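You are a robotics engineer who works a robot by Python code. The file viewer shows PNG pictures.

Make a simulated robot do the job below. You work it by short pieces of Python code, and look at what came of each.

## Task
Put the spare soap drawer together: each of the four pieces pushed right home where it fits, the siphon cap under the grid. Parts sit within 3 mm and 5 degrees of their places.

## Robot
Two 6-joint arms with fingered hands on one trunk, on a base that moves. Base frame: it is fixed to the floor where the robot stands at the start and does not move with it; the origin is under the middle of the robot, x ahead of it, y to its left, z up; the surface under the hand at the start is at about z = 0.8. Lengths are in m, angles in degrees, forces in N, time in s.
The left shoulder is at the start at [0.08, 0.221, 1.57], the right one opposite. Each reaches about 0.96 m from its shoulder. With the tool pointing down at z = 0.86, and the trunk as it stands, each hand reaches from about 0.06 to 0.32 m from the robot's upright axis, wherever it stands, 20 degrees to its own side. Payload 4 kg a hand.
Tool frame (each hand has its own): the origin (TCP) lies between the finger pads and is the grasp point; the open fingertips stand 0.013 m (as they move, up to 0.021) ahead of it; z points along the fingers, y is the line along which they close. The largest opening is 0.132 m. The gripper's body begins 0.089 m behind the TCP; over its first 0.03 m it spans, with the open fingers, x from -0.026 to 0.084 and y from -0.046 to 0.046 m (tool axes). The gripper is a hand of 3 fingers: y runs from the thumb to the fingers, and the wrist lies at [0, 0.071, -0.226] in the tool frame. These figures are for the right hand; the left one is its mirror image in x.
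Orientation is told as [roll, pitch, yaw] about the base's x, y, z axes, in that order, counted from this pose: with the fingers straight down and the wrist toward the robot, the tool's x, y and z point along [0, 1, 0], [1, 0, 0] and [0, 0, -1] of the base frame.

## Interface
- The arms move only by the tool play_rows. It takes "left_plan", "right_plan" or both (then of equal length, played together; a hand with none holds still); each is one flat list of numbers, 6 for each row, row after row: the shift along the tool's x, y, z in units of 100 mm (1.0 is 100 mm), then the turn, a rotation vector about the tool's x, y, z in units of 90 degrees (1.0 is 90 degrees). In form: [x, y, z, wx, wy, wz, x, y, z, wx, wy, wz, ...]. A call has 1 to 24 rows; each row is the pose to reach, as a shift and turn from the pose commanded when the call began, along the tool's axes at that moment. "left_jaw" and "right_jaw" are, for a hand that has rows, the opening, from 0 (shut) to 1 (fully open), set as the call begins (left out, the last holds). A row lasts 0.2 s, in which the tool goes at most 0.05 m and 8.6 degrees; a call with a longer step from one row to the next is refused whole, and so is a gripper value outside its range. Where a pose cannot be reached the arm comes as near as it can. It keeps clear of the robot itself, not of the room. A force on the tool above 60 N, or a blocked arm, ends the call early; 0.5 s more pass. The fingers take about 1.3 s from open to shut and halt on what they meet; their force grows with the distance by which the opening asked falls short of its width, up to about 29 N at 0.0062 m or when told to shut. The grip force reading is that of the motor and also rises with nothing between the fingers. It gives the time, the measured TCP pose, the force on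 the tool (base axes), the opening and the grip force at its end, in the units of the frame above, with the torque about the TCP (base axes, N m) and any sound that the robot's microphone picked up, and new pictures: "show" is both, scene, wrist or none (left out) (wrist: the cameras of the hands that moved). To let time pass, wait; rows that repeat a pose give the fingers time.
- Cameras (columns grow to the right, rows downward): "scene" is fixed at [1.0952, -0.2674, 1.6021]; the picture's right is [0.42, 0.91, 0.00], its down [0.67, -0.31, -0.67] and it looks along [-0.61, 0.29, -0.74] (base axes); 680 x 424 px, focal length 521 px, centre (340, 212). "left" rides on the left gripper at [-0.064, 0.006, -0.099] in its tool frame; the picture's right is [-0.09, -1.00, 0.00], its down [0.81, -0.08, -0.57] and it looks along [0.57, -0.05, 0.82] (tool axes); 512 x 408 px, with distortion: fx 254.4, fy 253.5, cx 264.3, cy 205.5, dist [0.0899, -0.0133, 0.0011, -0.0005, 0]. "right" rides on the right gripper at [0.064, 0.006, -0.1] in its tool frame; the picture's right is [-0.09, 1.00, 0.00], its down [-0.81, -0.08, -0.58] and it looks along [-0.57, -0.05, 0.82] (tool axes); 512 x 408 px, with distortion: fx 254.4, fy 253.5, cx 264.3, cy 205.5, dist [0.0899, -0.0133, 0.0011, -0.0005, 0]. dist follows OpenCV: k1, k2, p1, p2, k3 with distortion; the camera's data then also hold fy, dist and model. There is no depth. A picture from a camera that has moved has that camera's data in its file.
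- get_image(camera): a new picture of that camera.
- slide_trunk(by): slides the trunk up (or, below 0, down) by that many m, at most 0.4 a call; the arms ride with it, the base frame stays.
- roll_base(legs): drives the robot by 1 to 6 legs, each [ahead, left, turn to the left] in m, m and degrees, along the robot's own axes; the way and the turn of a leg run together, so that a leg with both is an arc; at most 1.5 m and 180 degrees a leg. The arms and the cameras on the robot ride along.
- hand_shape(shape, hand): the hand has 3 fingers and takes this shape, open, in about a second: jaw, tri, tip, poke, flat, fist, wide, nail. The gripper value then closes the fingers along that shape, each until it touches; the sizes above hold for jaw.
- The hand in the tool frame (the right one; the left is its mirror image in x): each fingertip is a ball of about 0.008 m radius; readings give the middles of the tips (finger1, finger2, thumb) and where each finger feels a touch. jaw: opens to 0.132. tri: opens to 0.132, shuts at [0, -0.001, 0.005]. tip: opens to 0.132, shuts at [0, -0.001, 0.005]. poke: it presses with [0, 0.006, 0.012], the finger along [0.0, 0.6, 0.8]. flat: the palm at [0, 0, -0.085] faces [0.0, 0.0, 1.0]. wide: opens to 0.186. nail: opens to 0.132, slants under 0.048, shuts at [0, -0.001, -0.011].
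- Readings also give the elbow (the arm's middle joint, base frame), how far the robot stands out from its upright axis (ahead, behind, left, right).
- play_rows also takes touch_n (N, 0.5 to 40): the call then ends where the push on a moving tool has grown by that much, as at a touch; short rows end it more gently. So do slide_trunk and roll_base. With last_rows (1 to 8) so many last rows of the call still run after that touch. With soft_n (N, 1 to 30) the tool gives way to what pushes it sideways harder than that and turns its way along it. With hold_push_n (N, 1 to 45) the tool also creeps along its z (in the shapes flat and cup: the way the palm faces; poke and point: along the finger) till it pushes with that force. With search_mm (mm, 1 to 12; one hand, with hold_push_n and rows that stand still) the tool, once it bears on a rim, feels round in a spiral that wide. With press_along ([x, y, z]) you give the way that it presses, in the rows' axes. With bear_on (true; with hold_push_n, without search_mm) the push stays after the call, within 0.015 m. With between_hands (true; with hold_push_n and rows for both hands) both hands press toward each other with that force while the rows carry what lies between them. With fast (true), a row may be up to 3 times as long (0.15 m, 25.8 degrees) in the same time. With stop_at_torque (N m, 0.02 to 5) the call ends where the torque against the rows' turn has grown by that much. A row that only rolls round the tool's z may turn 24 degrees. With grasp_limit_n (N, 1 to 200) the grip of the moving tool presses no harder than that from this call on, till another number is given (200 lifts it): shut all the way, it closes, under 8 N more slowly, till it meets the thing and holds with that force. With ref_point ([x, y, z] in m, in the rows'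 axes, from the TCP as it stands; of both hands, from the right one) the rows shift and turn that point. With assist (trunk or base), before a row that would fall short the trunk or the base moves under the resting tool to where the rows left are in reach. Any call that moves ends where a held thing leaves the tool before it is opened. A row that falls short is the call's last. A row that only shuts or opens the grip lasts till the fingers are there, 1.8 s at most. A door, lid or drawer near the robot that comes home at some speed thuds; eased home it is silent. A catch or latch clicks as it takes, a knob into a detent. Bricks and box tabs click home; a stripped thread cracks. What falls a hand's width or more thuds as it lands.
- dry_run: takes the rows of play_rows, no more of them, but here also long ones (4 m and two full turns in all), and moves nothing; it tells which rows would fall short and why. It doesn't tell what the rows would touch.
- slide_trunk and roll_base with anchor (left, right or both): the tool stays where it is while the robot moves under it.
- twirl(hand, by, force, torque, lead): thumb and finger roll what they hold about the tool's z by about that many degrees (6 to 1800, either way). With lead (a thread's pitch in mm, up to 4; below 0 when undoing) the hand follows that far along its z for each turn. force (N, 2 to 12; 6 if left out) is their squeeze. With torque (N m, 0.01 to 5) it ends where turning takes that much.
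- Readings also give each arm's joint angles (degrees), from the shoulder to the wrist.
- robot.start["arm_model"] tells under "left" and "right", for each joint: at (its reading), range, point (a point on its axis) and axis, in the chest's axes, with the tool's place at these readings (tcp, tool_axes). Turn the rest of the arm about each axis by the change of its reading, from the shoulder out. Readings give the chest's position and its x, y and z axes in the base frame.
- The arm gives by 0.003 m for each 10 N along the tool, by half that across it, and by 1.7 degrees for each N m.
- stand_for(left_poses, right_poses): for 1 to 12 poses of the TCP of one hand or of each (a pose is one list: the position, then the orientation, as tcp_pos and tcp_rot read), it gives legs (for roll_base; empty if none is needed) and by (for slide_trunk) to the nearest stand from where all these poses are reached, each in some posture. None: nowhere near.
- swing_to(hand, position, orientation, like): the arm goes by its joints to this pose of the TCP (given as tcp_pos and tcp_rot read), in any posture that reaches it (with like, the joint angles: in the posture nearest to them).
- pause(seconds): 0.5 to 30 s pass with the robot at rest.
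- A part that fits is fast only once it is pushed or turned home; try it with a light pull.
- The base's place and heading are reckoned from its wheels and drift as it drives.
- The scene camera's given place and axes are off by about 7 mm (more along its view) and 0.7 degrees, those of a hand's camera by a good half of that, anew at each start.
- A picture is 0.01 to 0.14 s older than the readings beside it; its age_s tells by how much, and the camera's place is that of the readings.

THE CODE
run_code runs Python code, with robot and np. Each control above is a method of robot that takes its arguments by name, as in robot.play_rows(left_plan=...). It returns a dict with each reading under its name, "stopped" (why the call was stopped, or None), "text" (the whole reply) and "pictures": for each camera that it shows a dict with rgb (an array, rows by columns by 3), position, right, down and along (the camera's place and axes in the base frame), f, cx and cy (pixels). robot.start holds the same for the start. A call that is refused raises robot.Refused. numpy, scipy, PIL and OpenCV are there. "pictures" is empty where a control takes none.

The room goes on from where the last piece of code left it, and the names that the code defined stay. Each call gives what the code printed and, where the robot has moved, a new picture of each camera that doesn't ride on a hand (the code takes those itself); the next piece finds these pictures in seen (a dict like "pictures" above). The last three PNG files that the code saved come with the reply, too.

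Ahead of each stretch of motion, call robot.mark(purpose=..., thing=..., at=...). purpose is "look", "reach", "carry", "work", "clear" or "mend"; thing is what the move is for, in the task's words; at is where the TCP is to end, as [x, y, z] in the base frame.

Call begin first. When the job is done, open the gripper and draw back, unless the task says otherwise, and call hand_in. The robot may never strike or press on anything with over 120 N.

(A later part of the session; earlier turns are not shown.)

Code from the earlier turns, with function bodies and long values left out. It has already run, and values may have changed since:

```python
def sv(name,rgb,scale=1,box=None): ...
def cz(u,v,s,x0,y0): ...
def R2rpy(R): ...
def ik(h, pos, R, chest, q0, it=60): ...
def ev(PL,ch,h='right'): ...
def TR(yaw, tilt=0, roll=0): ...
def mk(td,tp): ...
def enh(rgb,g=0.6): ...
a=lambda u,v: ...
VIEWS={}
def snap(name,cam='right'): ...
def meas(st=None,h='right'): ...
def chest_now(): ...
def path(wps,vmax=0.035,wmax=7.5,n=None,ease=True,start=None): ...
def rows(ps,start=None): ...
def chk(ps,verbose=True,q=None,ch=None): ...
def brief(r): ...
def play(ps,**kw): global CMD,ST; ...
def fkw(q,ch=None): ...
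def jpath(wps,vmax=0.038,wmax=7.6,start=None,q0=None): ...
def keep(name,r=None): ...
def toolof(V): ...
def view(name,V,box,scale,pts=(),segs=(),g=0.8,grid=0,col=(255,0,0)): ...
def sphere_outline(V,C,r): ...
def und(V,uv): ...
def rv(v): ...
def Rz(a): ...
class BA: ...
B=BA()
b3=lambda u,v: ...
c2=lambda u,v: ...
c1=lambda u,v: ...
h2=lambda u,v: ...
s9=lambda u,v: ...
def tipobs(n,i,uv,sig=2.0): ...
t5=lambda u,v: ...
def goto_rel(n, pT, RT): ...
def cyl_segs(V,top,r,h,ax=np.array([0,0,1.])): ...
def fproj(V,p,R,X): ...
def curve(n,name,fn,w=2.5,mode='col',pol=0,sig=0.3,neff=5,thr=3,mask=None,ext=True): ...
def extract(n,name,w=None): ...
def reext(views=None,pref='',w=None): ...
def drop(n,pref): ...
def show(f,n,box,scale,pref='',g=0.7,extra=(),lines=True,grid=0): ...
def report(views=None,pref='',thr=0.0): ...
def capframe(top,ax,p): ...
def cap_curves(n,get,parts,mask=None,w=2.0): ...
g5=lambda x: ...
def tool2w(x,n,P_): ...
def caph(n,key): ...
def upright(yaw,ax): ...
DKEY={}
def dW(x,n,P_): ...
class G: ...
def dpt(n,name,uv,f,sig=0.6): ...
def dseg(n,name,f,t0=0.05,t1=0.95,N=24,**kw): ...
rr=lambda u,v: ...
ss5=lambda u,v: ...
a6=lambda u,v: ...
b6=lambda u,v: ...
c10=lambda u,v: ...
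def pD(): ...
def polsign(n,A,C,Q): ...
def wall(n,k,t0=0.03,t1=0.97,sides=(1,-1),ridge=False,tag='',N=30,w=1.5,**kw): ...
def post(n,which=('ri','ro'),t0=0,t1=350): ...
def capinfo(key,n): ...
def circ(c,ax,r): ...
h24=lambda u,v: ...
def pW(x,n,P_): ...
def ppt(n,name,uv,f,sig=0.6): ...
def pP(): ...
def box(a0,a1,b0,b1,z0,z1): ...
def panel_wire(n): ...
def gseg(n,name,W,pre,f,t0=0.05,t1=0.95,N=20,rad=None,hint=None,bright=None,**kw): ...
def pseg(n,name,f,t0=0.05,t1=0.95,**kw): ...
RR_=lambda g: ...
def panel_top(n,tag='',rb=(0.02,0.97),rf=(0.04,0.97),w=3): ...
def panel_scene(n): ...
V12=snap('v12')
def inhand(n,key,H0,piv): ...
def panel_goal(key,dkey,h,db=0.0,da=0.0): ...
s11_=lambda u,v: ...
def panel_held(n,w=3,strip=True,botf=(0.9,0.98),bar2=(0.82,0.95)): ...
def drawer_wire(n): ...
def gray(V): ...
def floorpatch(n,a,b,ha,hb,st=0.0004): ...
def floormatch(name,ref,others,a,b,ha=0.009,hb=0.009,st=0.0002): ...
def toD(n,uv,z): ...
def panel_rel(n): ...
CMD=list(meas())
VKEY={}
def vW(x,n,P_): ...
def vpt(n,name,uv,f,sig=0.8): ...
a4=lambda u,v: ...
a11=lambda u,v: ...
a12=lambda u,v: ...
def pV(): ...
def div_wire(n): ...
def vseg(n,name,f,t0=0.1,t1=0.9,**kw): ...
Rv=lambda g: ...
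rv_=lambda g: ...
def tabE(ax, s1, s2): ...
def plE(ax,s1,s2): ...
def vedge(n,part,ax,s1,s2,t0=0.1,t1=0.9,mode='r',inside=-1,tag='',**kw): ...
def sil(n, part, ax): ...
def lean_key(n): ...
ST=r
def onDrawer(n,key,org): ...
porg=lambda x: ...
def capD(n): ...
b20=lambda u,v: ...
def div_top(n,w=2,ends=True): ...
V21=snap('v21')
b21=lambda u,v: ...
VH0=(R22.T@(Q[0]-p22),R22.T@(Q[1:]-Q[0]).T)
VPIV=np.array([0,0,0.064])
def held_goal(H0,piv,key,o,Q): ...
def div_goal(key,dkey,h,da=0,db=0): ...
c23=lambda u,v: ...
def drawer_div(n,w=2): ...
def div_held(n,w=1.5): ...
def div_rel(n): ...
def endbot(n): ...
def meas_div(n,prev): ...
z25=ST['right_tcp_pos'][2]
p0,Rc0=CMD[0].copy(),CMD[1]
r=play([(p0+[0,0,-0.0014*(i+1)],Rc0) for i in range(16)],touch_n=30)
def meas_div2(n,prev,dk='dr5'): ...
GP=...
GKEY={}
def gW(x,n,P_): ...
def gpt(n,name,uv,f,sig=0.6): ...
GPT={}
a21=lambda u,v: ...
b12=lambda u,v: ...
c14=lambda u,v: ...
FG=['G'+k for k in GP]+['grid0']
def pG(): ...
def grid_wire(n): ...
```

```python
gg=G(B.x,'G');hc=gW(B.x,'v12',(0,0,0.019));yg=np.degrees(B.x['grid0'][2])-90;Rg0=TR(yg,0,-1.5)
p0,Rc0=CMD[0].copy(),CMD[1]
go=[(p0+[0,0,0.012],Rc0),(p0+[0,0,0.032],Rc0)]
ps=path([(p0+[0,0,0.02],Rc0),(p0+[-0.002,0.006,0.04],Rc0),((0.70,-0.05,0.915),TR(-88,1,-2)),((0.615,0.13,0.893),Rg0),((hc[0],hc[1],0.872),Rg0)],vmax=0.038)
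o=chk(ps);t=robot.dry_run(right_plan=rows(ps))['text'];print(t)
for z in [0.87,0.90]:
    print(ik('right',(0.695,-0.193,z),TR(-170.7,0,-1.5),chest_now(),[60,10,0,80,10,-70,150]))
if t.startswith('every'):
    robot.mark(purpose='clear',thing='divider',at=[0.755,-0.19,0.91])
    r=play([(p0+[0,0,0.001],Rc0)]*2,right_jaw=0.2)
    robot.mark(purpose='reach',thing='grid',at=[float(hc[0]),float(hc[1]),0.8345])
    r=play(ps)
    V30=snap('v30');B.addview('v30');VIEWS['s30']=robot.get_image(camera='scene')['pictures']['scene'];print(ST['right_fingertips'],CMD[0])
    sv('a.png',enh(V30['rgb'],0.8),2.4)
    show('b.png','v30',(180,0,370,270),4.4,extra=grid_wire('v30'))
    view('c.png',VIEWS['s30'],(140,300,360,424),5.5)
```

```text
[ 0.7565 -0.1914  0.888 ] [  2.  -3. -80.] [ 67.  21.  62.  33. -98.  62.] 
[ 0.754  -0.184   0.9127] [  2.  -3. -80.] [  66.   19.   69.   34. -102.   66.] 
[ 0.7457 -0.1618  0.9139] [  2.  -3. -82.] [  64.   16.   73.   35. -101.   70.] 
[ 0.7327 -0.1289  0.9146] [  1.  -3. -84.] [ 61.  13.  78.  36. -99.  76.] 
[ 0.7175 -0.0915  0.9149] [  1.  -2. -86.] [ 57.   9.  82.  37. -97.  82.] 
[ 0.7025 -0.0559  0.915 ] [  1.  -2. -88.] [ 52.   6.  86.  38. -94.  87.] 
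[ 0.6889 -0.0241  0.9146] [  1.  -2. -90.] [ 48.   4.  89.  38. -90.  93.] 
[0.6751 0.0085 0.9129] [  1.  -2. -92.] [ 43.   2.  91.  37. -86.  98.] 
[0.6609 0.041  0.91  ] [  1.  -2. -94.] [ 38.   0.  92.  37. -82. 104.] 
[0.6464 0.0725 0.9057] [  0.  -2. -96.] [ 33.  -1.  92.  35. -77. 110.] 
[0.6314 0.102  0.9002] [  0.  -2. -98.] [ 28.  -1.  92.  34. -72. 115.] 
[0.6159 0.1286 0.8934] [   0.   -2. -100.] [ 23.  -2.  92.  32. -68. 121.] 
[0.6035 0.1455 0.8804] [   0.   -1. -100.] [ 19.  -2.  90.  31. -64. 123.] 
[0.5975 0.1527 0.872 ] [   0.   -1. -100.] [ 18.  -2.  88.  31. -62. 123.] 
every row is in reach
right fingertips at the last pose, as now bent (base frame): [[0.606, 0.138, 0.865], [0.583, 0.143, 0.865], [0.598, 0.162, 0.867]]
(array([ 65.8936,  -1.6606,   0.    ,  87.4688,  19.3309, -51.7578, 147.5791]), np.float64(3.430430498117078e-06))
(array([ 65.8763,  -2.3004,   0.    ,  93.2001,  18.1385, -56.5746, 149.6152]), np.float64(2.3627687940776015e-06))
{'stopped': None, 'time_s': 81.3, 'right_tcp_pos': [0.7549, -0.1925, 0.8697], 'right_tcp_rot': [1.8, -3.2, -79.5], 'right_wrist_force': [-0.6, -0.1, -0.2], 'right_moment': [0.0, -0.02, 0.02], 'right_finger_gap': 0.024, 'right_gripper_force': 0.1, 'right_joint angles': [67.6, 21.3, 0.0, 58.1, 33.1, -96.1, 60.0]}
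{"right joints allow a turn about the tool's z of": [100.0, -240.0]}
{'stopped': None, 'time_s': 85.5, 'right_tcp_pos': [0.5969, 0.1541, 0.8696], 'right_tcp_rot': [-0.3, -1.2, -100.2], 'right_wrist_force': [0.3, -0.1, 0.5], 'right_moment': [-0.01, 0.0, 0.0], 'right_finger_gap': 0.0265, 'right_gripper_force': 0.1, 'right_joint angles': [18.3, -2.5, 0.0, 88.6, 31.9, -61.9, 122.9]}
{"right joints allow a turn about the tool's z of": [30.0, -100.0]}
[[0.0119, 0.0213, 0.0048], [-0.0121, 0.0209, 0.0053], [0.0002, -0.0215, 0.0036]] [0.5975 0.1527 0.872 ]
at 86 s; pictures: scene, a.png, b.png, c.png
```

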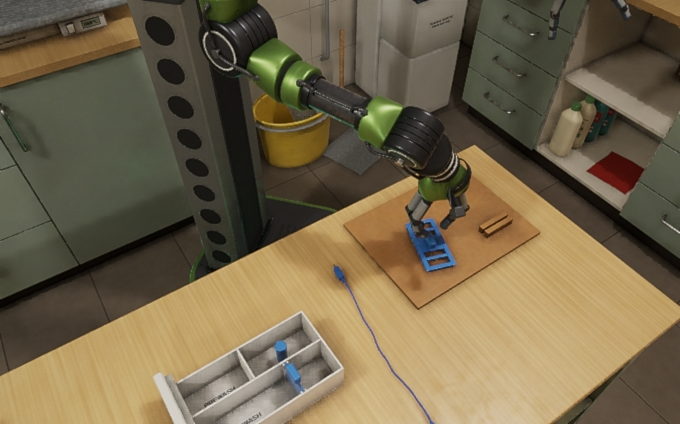

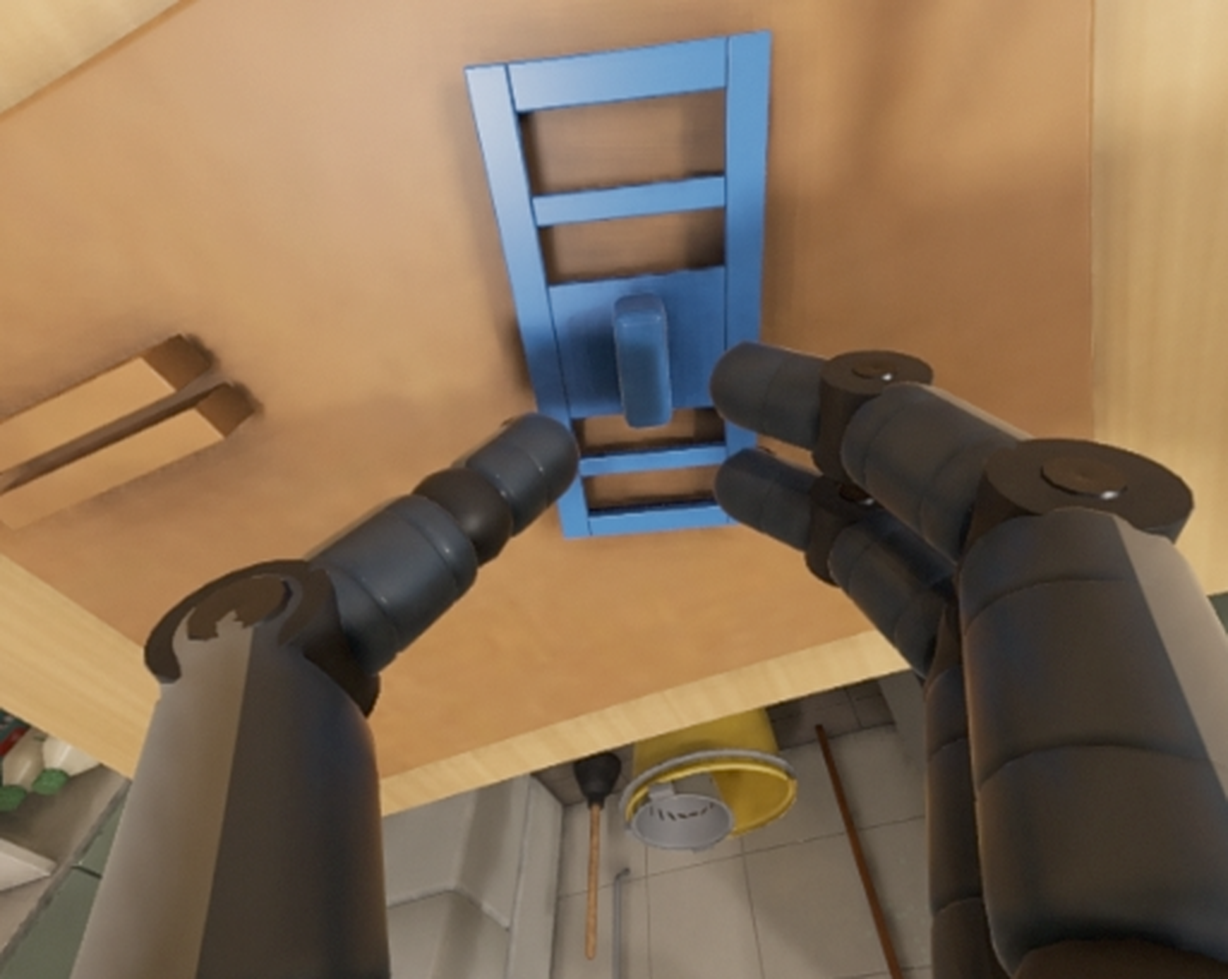

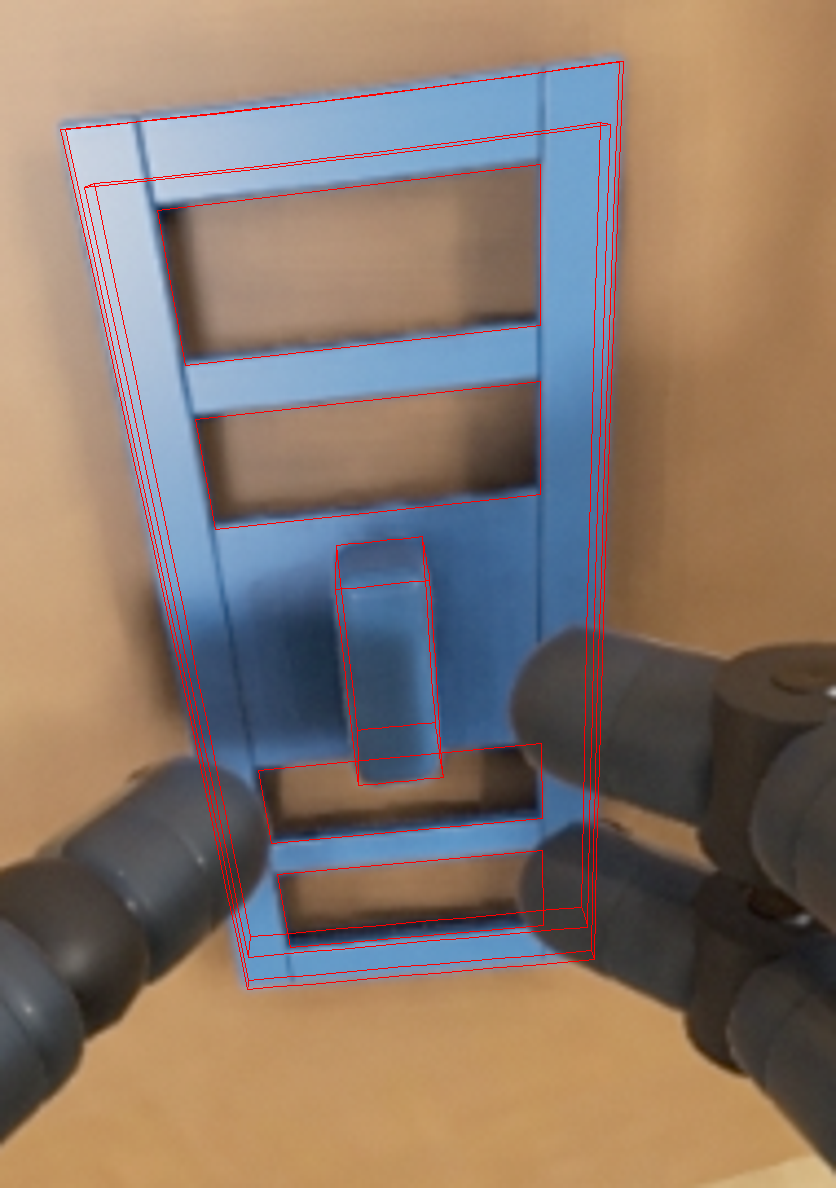

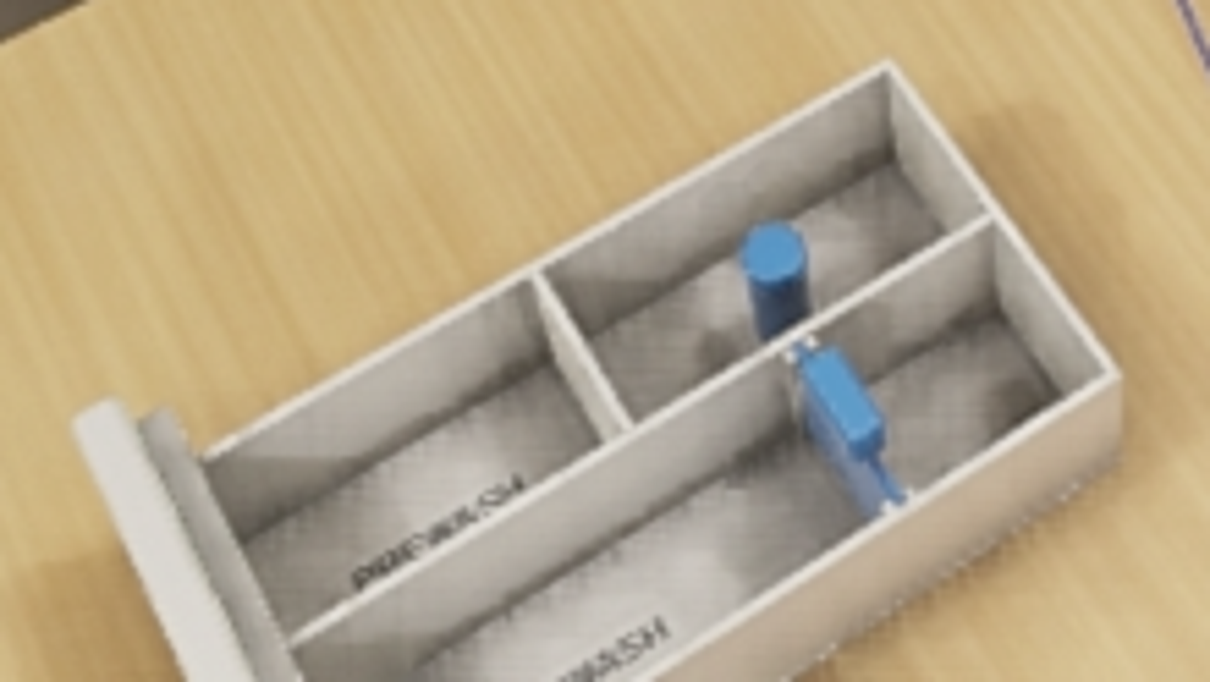

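```python
def gs(n,name,f,t0=0.05,t1=0.95,**kw): gseg(n,'g_'+name,gW,'G',f,t0,t1,**kw)
def grid_edges(n,w=2,side=(0.55,0.97),ends=(1,-1),seam=(0.45,0.97),bars=('e2','e3','e4','e1','f2','f1'),mode='r',sides=(1,-1)):
    for sb in sides:
        gs(n,'side%+d'%sb,lambda g,sb=sb:((-g.La,sb*g.Wb,g.H),(g.La,sb*g.Wb,g.H)),*side,mode=mode,bright=(0,sb if mode=='r' else -sb,0),w=w)
    for sb in(1,-1):
        gs(n,'seam%+d'%sb,lambda g,sb=sb:((-g.La,sb*g.Wi,g.H),(g.La,sb*g.Wi,g.H)),0.5,0.63,mode='ridge',pol=-1,thr=1.5,w=w,N=10,neff=3)
        gs(n,'seamE%+d'%sb,lambda g,sb=sb:((g.e1,sb*g.Wi,g.H),(g.La,sb*g.Wi,g.H)),0.2,0.85,mode='ridge',pol=-1,thr=1.5,w=w,N=6,neff=2)
    for sa in ends: gs(n,'end%+d'%sa,lambda g,sa=sa:((sa*g.La,-g.Wb,g.H),(sa*g.La,g.Wb,g.H)),*((0.05,0.95) if sa>0 else (0.25,0.8)),mode=mode,bright=(sa if mode=='r' else -sa,0,0),w=w)
    for k in bars:
        sa=1 if k[0]=='e' else -1;br=sa*(1 if k[1] in'13' else -1)
        gs(n,k,lambda g,k=k,sa=sa:((sa*getattr(g,k),-g.Wi,g.H),(sa*getattr(g,k),g.Wi,g.H)),*((0.1,0.9) if sa>0 else (0.2,0.85)),mode='b',bright=(br,0,0),w=w,N=14,neff=3)
grid_edges('v30',w=2.5)
for _ in range(2): B.solve(['d_v30'],verbose=False);reext(['v30'],w=1.5)
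gs('v30','hend',lambda g:((g.ha-g.Lt+g.R,g.hb-g.Tt+g.R,g.Z1-g.R),(g.ha-g.Lt+g.R,g.hb+g.Tt-g.R,g.Z1-g.R)),0.1,0.9,N=6,neff=2,rad=lambda g:g.R,hint=(-1,0,1),mode='b',bright=(1,0,0))
for n in['v11','v12']: grid_edges(n,w=1.5,side=(0.6,0.97),ends=(1,),bars=('e1','e2','e3','e4'),sides=(-1,))
B.add('Gha',0,0.0003);B.add('Ghb',0,0.0003)
for _ in range(2): B.solve(it=3);reext(pref='g_',w=1.3)
pG();report(pref='g_',thr=0.2);print(B.x['d_v30'],B.x['mount'],B.x['m2'])
gg=G(B.x,'G');hc=gW(B.x,'v12',(0,0,gg.H+0.0104));yg=np.degrees(B.x['grid0'][2])-90;Rg0=TR(yg,0,-2.5)
tgt=hc-Rg0@np.array([-0.0002,0.0,0.0044]);g=goto_rel('v30',tgt,Rg0);print(hc,tgt,g[0])
ps=path([g],vmax=0.016)
r=play(ps,touch_n=5)
V31=snap('v31');B.addview('v31');print(ST['right_fingertips'])
sv('a.png',enh(V31['rgb'],0.8),2.4)
show('b.png','v31',(170,0,380,290),4.2,extra=grid_wire('v31'))
```

```text
rms 0.44785111282913487 it 2
rms 0.44458013170653166 it 2
{'La': 59.6, 'Wb': 30.0, 'H': 8.7, 'tp': 2.5, 'Sa': 54.9, 'Sb': 28.6, 'Wi': 21.2, 'e1': 51.9, 'e2': 36.5, 'e3': 30.9, 'e4': 17.7, 'f1': 52.0, 'f2': 36.9, 'f3': 30.9, 'f4': 18.0, 'Lt': 13.4, 'Tt': 5.7, 'Z1': 25.0, 'R': 2.3, 'ha': 0.0, 'hb': -0.0} [ 0.5977  0.153  -0.1779] -10.192355064302646
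v30/g_side-1 n16 -0.43±0.38 | v30/g_seam-1 n10 0.24±0.05 | v30/g_e2 n14 0.22±0.21 | v11/g_side-1 n20 0.27±0.31 | v11/g_seamE-1 n6 -0.24±0.15 | v11/g_end+1 n19 -0.13±0.68 | v12/g_seam+1 n10 0.23±0.19 | v12/g_seamE-1 n6 -0.50±0.09 | v12/g_end+1 n20 -0.21±0.49
[-0.0008  0.0001 -0.0008 -0.      0.0017  0.0015] [-0.0021 -0.0023  0.001   0.0029 -0.0037  0.002 ] [0.6594 0.3756 0.8103]
[0.5977 0.153  0.8295] [0.598  0.1532 0.8339] [0.5995 0.152  0.8373]
{'stopped': None, 'time_s': 87.6, 'right_tcp_pos': [0.5999, 0.1518, 0.8346], 'right_tcp_rot': [0.0, -2.6, -100.1], 'right_wrist_force': [-0.4, -0.5, 0.4], 'right_moment': [-0.02, -0.04, 0.02], 'right_finger_gap': 0.0265, 'right_gripper_force': 0.0, 'right_joint angles': [18.3, -0.6, 0.0, 80.9, 32.4, -57.5, 119.9]}
{"right joints allow a turn about the tool's z of": [30.0, -310.0]}
[[0.0119, 0.0213, 0.0048], [-0.0121, 0.0209, 0.0053], [0.0002, -0.0215, 0.0036]]
at 88 s; pictures: scene, a.png, b.png
```

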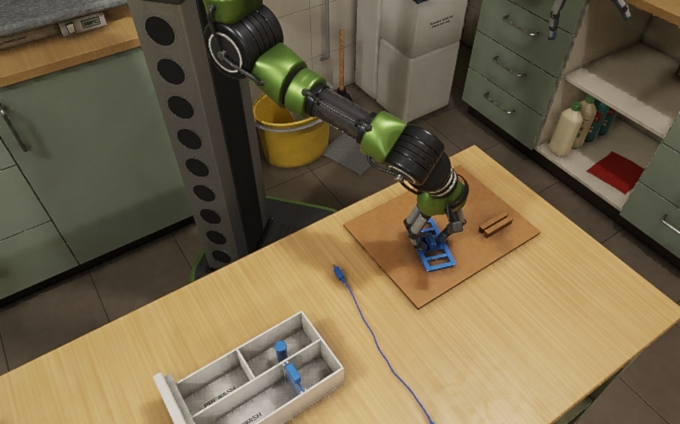

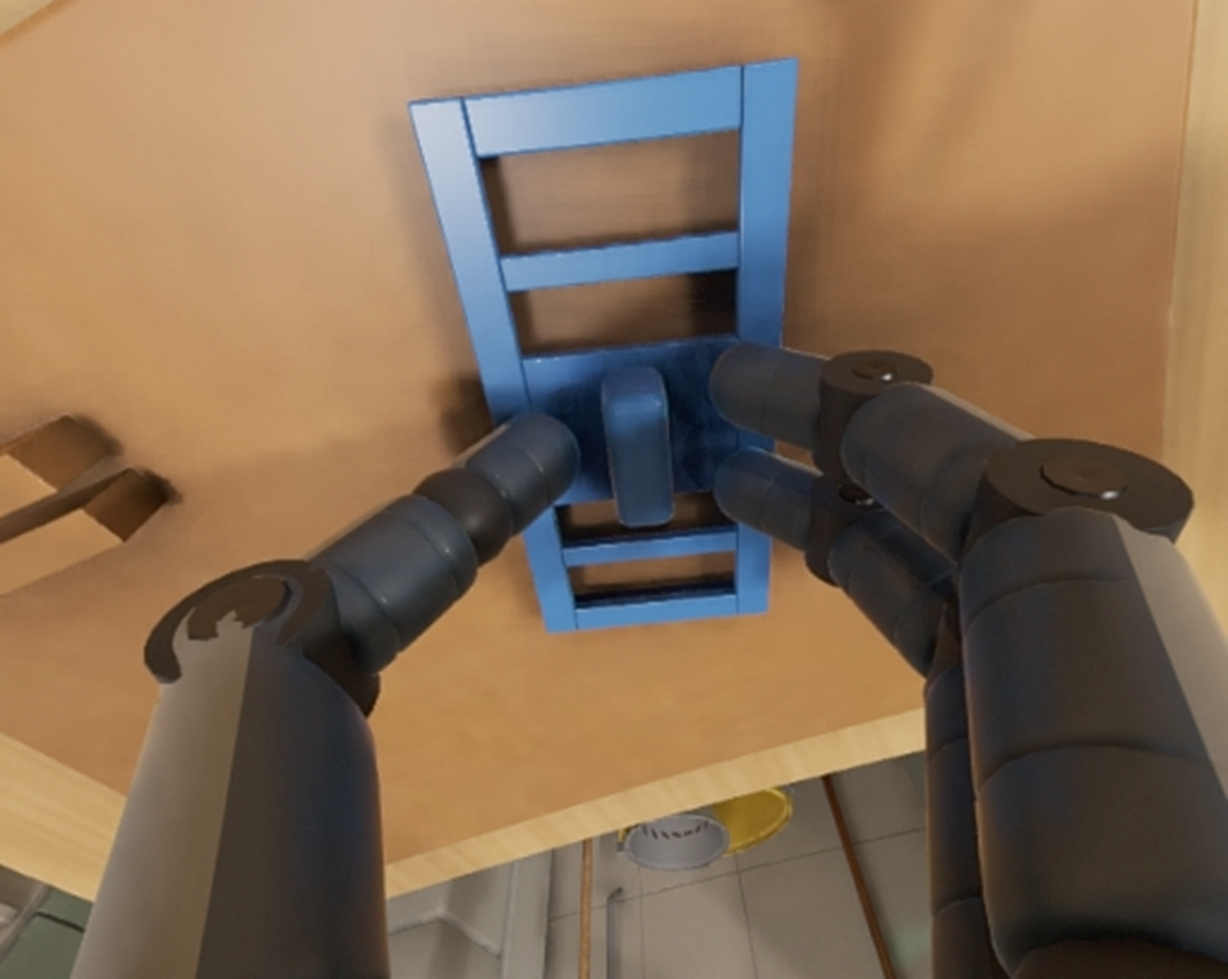

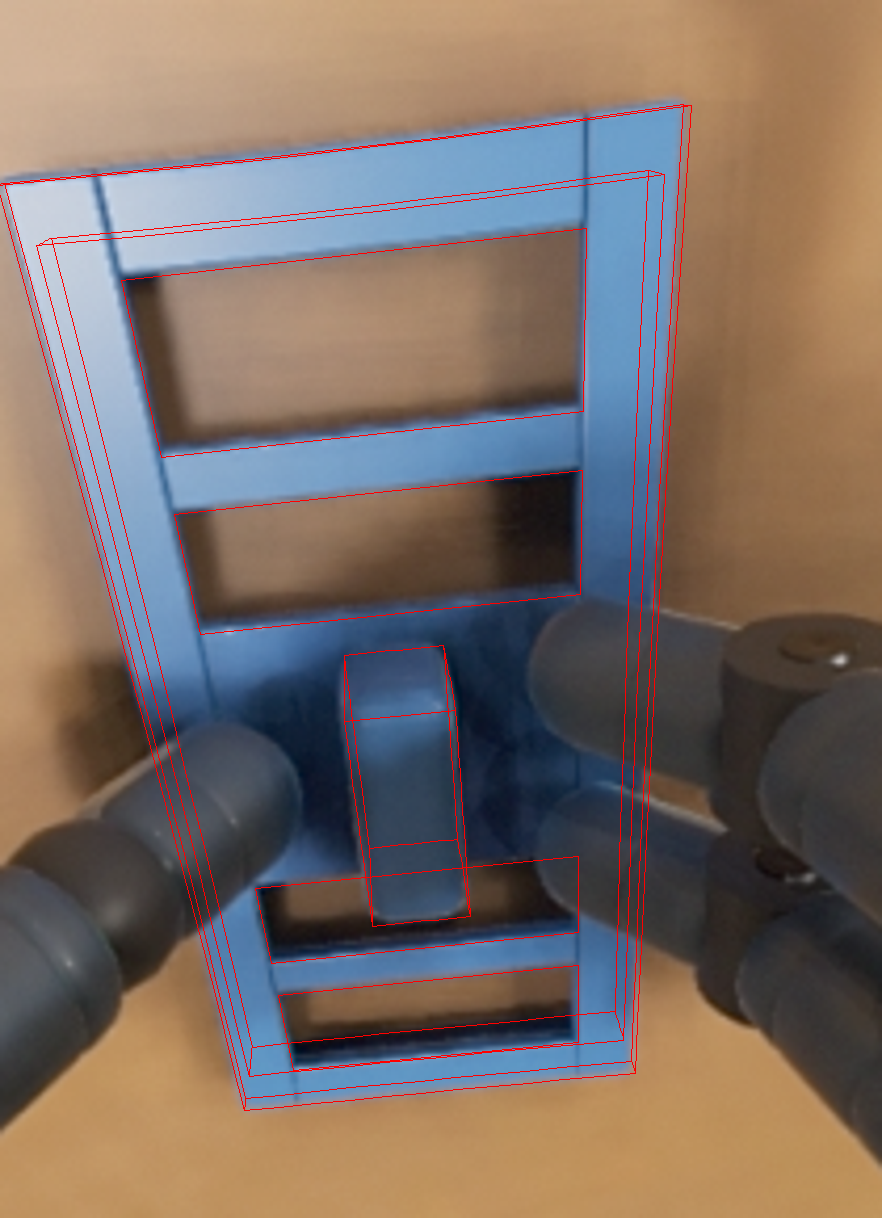

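```python
def grid_near(n,w=2.5,mode='r'):
    grid_edges(n,w=w,side=(0.66,0.97),seam=None,bars=('e1','e2','e3','f2','f1'),mode=mode)
    for sb in(1,-1):
        drop(n,'g_seam%+d'%sb)
        gs(n,'sideM%+d'%sb,lambda g,sb=sb:((-g.La,sb*g.Wb,g.H),(g.La,sb*g.Wb,g.H)),0.02,0.17,mode=mode,bright=(0,sb if mode=='r' else -sb,0),w=w,N=8,neff=3)
        gs(n,'seamF%+d'%sb,lambda g,sb=sb:((-g.f1,sb*g.Wi,g.H),(-g.La,sb*g.Wi,g.H)),0.2,0.8,mode='ridge',pol=-1,thr=1.5,w=w,N=5,neff=2)
grid_near('v31',w=3)
for _ in range(3): B.solve(['d_v31'],verbose=False);reext(['v31'],w=1.4)
B.solve(it=3);pG();report(['v31'],thr=0.2)
p,R=B.toolpose('v31');gg=G(B.x,'G');hc=gW(B.x,'v12',(0,0,gg.H+0.0104));off=R.T@(hc-p);print(off)
d=R@(off-np.array([-0.0002,0.0,0.0044]));print(d)
g=(CMD[0]+d,CMD[1])
r=play([g,g],right_jaw=0.0)
V32=snap('v32');B.addview('v32');print(ST['right_fingertips'])
show('b.png','v32',(160,0,380,290),4.2,extra=grid_wire('v32'))
```

```text
rms 0.45287135143378976 it 2
{'La': 59.6, 'Wb': 29.9, 'H': 8.8, 'tp': 2.5, 'Sa': 54.9, 'Sb': 28.6, 'Wi': 21.3, 'e1': 51.9, 'e2': 36.5, 'e3': 30.9, 'e4': 17.7, 'f1': 52.1, 'f2': 37.0, 'f3': 30.9, 'f4': 18.0, 'Lt': 13.4, 'Tt': 5.7, 'Z1': 25.0, 'R': 2.3, 'ha': 0.0, 'hb': -0.0} [ 0.5978  0.153  -0.1782] -10.208262651495435
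v31/g_side-1 n17 -0.12±0.68 | v31/g_e1 n14 -0.14±0.41 | v31/g_sideM+1 n7 -0.47±0.58 | v31/g_sideM-1 n8 0.69±0.13 | v31/g_seamF-1 n5 0.35±0.01
[-0.0014 -0.0017  0.0047]
[-0.0009  0.0019 -0.0004]
{'stopped': None, 'time_s': 88.5, 'right_tcp_pos': [0.5986, 0.1528, 0.8345], 'right_tcp_rot': [-0.1, -2.5, -100.1], 'right_wrist_force': [0.6, -0.5, 0.6], 'right_moment': [0.03, 0.0, -0.04], 'right_finger_gap': 0.0075, 'right_gripper_force': 14.5, 'right_joint angles': [18.0, -0.6, 0.0, 80.8, 32.4, -57.3, 120.1]}
{'right_touch': [[0.0126, 0.007, 0.0048], [-0.0103, 0.0064, 0.0056], [-0.0004, -0.009, 0.0099]], "right joints allow a turn about the tool's z of": [30.0, -310.0]}
[[0.0116, 0.014, 0.006], [-0.0126, 0.0143, 0.006], [-0.0004, -0.0133, 0.0048]]
at 89 s; pictures: scene, b.png
```

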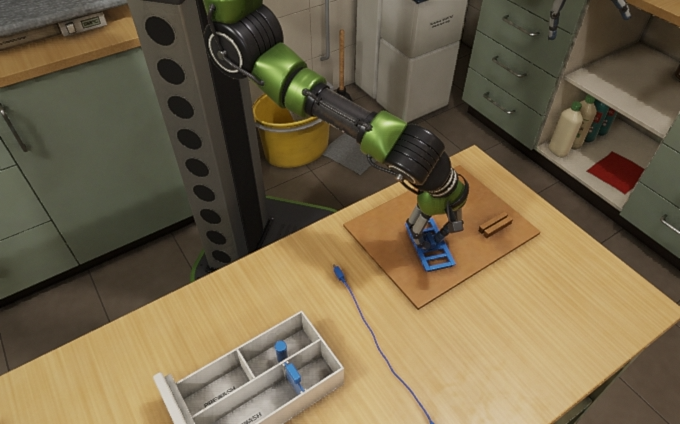

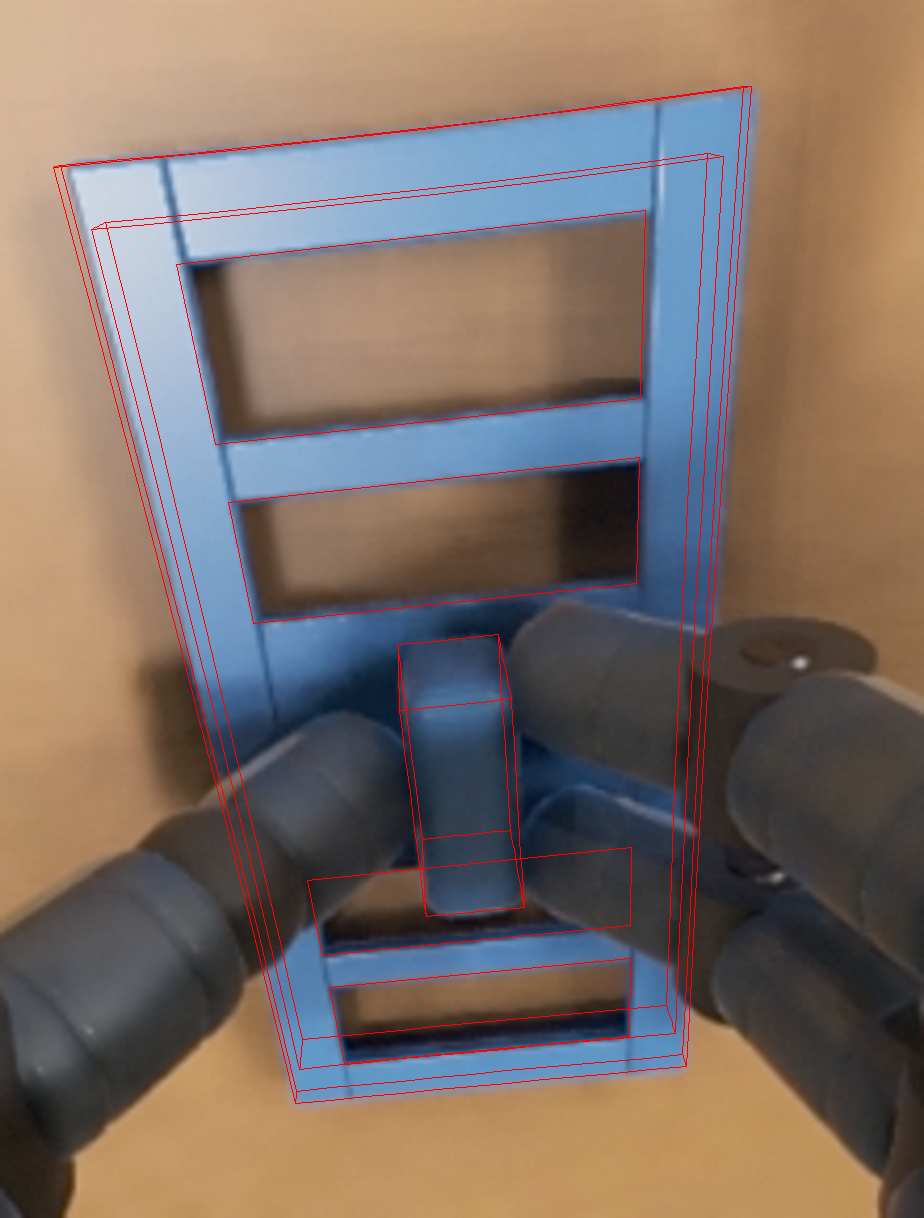

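```python
B.add('dr7',B.x['dr6'],[0.003,0.003,0.02]);DKEY['s30']='dr7'
for k in['N','M','F','B','C']: wall('s30',k,0.05,0.9 if k in 'NM' else 0.95,ridge=True,w=1.5)
for _ in range(2): B.solve(['dr7'],verbose=False);reext(['s30'],w=1.2)
print(B.x['dr6'],B.x['dr7'])
p32,R32=B.toolpose('v32');Q=gW(B.x,'v31',np.vstack([np.zeros(3),np.eye(3)]))
GH0=(R32.T@(Q[0]-p32),R32.T@(Q[1:]-Q[0]).T);GPIV=np.array([0,0,0.019]);print(GH0)
B.add('gh32',np.zeros(6),[0.002]*3+[0.05]*3)
def grid_goal(key,dkey,h,da=0,db=0):
    g_=G(B.x);d=B.x[dkey];Q=Rz(d[2]);return held_goal(GH0,GPIV,key,Q@np.array([g_.aN/2+da,g_.bC/2+db,g_.zt+h])+[d[0],d[1],0],Rz(d[2]-np.pi/2))
pg,Rg=grid_goal('gh32','dr7',0.018);print(pg,R2rpy(Rg))
g=(pg+[0.0015,-0.001,0.001],Rg);p0=CMD[0].copy()
ps=[tuple(CMD)]+path([(p0+[0,0,0.025],CMD[1]),(p0+[0.008,-0.035,0.06],TR(-108,0,-2.5)),((0.655,-0.04,0.912),TR(-145,0,-2.5)),((0.688,-0.16,0.908),TR(-168,0,-2.5)),g],vmax=0.036,wmax=7)
o=chk(ps);t=robot.dry_run(right_plan=rows(ps))['text'];print(t)
if t.startswith('every'):
    robot.mark(purpose='carry',thing='grid',at=[float(pg[0]),float(pg[1]),0.876])
    r=play(ps)
    V33=snap('v33');B.addview('v33');VIEWS['s33']=robot.get_image(camera='scene')['pictures']['scene'];print(ST['right_fingertips'],CMD[0])
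    DKEY['v33']=DKEY['s33']='dr7';B.add('gh33',np.zeros(6),[0.003]*3+[0.1,0.05,0.05]);GKEY['v33']=GKEY['s33']=inhand('v33','gh33',GH0,GPIV)
    sv('a.png',enh(V33['rgb'],0.9),2.4)
    show('b.png','v33',(0,0,512,408),2.4,extra=grid_wire('v33')[:12]+grid_wire('v33')[-4:]+drawer_wire('v33'))
    view('c.png',VIEWS['s33'],(220,290,360,424),7)
```

```text
[ 0.7153 -0.1288  0.1614] [ 0.715  -0.1295  0.161 ]
(array([-0.0008, -0.0008,  0.024 ]), array([[ 1.    ,  0.0018, -0.0015],
       [ 0.0019, -0.999 ,  0.0439],
       [-0.0014, -0.0439, -0.999 ]]))
[ 0.6952 -0.1942  0.9   ] [  -0.0867   -2.5143 -170.6703]
[0.5987 0.1539 0.8368] [   0.   -3. -100.] [ 17.  -0.  80.  32. -57. 121.] 
[0.5987 0.1539 0.8531] [   0.   -3. -100.] [ 17.  -1.  84.  31. -59. 123.] 
[0.6005 0.1454 0.8791] [   0.   -3. -103.] [ 18.  -2.  90.  29. -62. 127.] 
[0.6074 0.1159 0.8975] [  -0.   -2. -109.] [ 23.  -5.  95.  28. -65. 130.] 
[0.6148 0.0893 0.9026] [   0.   -2. -115.] [ 26.  -6.  98.  26. -64. 134.] 
[0.6232 0.0616 0.9065] [   0.   -3. -122.] [ 30.  -7.  99.  25. -63. 137.] 
[0.6324 0.0328 0.9093] [   0.   -3. -129.] [ 34.  -8. 101.  23. -63. 139.] 
[0.6419 0.0031 0.9111] [   0.   -2. -136.] [ 39.  -8. 101.  22. -62. 142.] 
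[ 0.6513 -0.0274  0.9119] [   0.   -2. -142.] [ 43.  -8. 101.  21. -61. 144.] 
[ 0.6604 -0.0587  0.9119] [   0.   -2. -149.] [ 48.  -8. 101.  19. -61. 147.] 
[ 0.6697 -0.0917  0.9112] [   0.   -2. -155.] [ 52.  -7. 100.  18. -60. 148.] 
[ 0.6789 -0.1256  0.9099] [   0.   -2. -161.] [ 57.  -5.  98.  17. -59. 150.] 
[ 0.6878 -0.1591  0.9081] [   0.   -2. -168.] [ 61.  -4.  96.  16. -58. 153.] 
[ 0.6939 -0.1838  0.9038] [  -0.   -3. -170.] [ 64.  -2.  94.  17. -58. 151.] 
[ 0.6967 -0.1952  0.901 ] [  -0.   -3. -171.] [ 66.  -1.  92.  18. -58. 150.] 
every row is in reach
right fingertips at the last pose, as now bent (base frame): [[0.683, -0.21, 0.891], [0.679, -0.186, 0.891], [0.708, -0.194, 0.891]]
{'stopped': None, 'time_s': 92.2, 'right_tcp_pos': [0.696, -0.1961, 0.8983], 'right_tcp_rot': [-0.2, -2.5, -170.9], 'right_wrist_force': [0.3, 0.4, 0.0], 'right_moment': [0.01, -0.01, 0.01], 'right_finger_gap': 0.0098, 'right_gripper_force': 28.8, 'right_joint angles': [66.7, -1.3, 0.0, 92.2, 18.4, -57.6, 149.2]}
{'right_touch': [[0.0119, 0.008, 0.0039], [-0.0117, 0.007, 0.0041], [-0.0003, -0.0051, 0.0033]], "right joints allow a turn about the tool's z of": [10.0, -100.0]}
[[0.012, 0.0134, 0.005], [-0.0118, 0.0111, 0.0054], [0.0004, -0.0104, 0.0022]] [ 0.6967 -0.1952  0.901 ]
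at 92 s; pictures: scene, a.png, b.png, c.png
```

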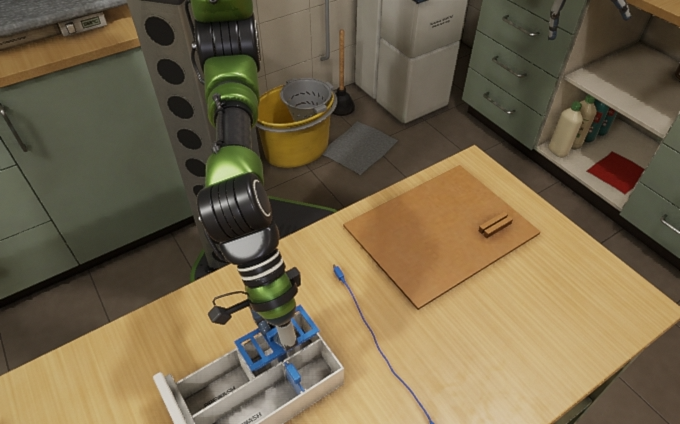

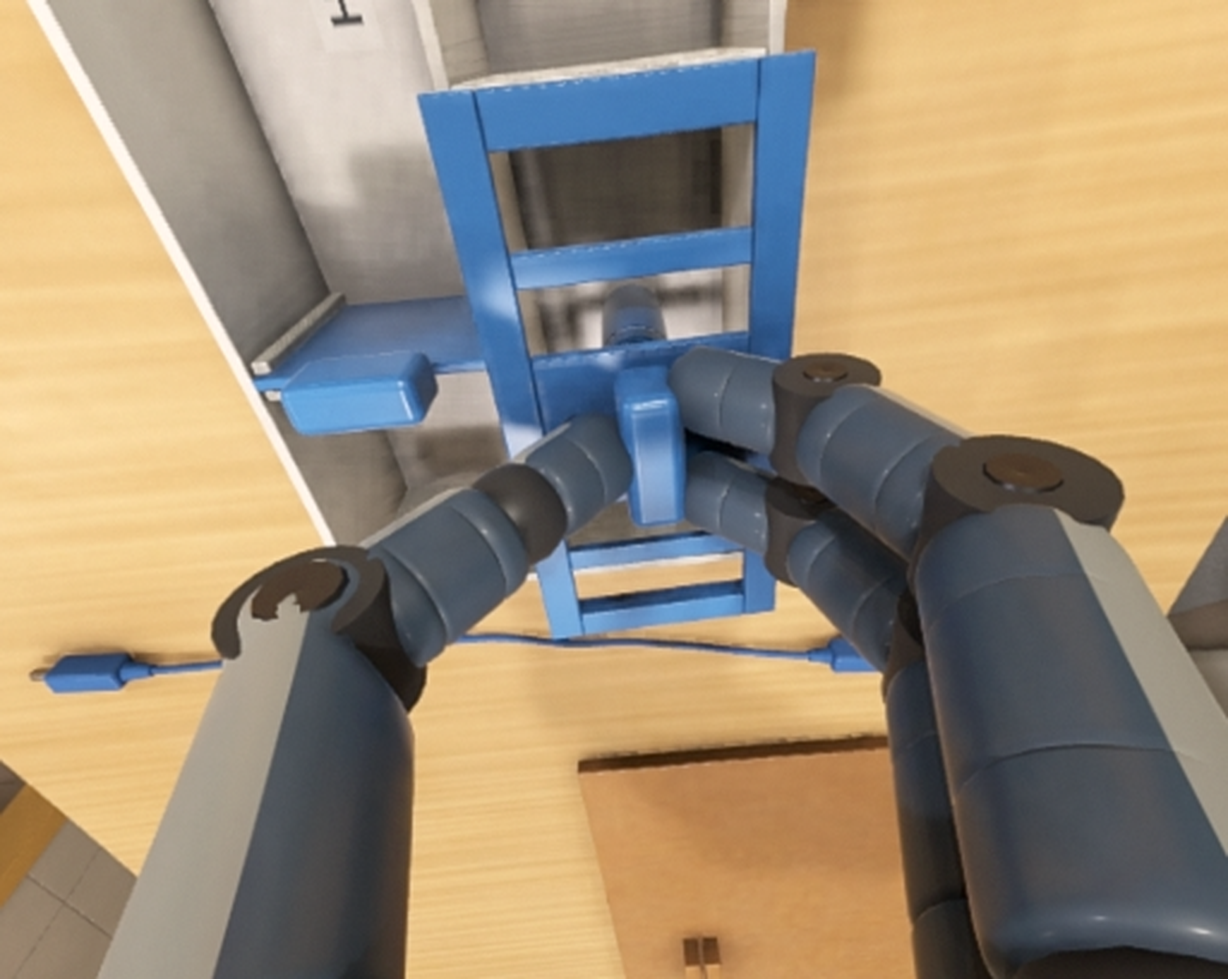

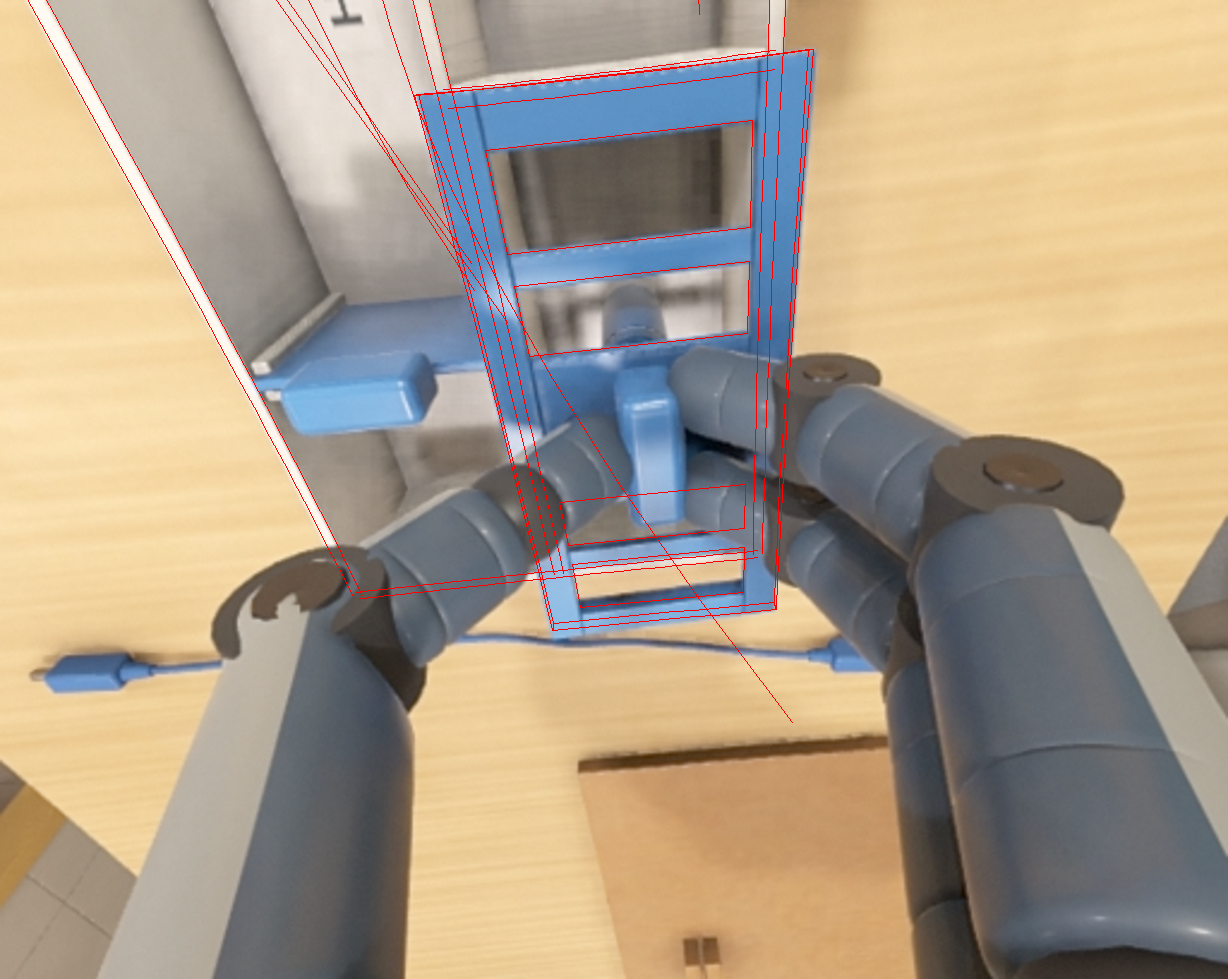

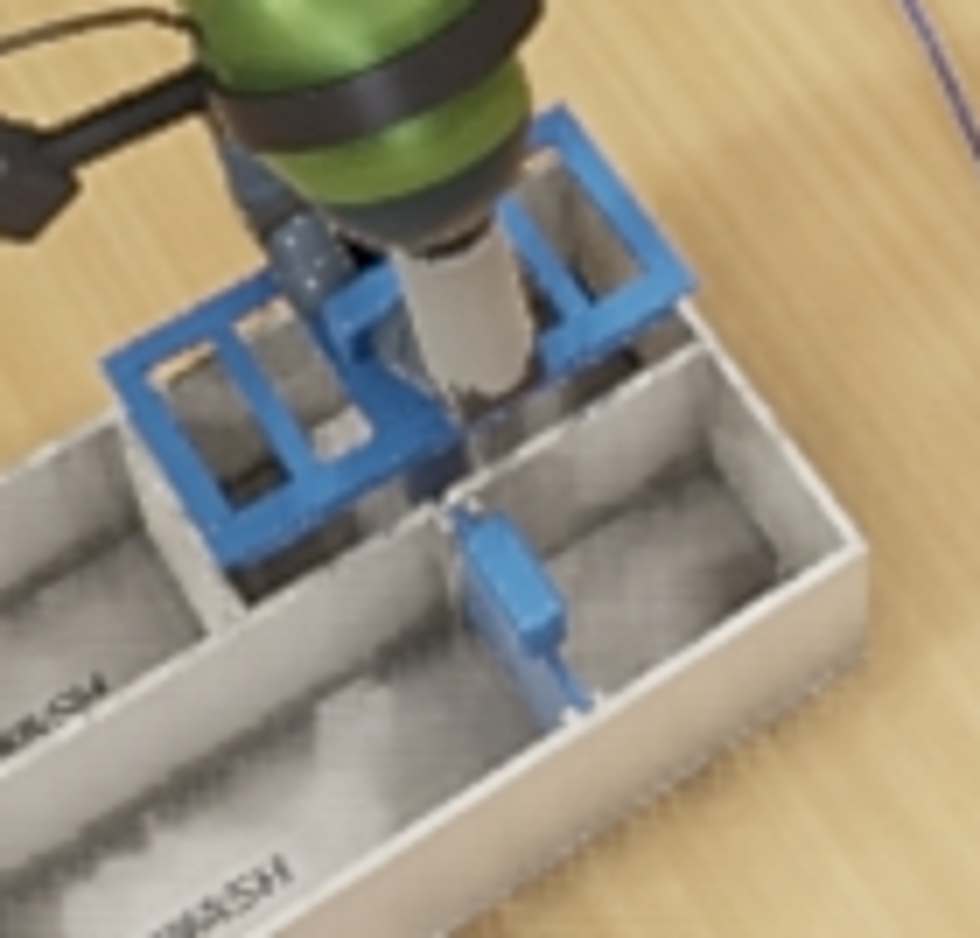

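```python
import inspect
show('a.png','v33',(0,0,512,408),2.4,extra=grid_wire('v33')+drawer_wire('v33'))
view('b.png',VIEWS['v33'],(0,0,512,408),2.4,g=0.7)
print(B.x['gh33'], [k for k in B.x if k.startswith('gh')], B.x['d_v33'])
print({k:np.round(v,4) for k,v in B.x.items() if k.startswith('gh')})
print([k for k in B.cur if k[0] in ('v33','s33')])
```

```text
[0. 0. 0. 0. 0. 0.] ['gh32', 'gh33'] [0. 0. 0. 0. 0. 0.]
{'gh32': array([0., 0., 0., 0., 0., 0.]), 'gh33': array([0., 0., 0., 0., 0., 0.])}
[]
at 92 s; pictures: a.png, b.png
```

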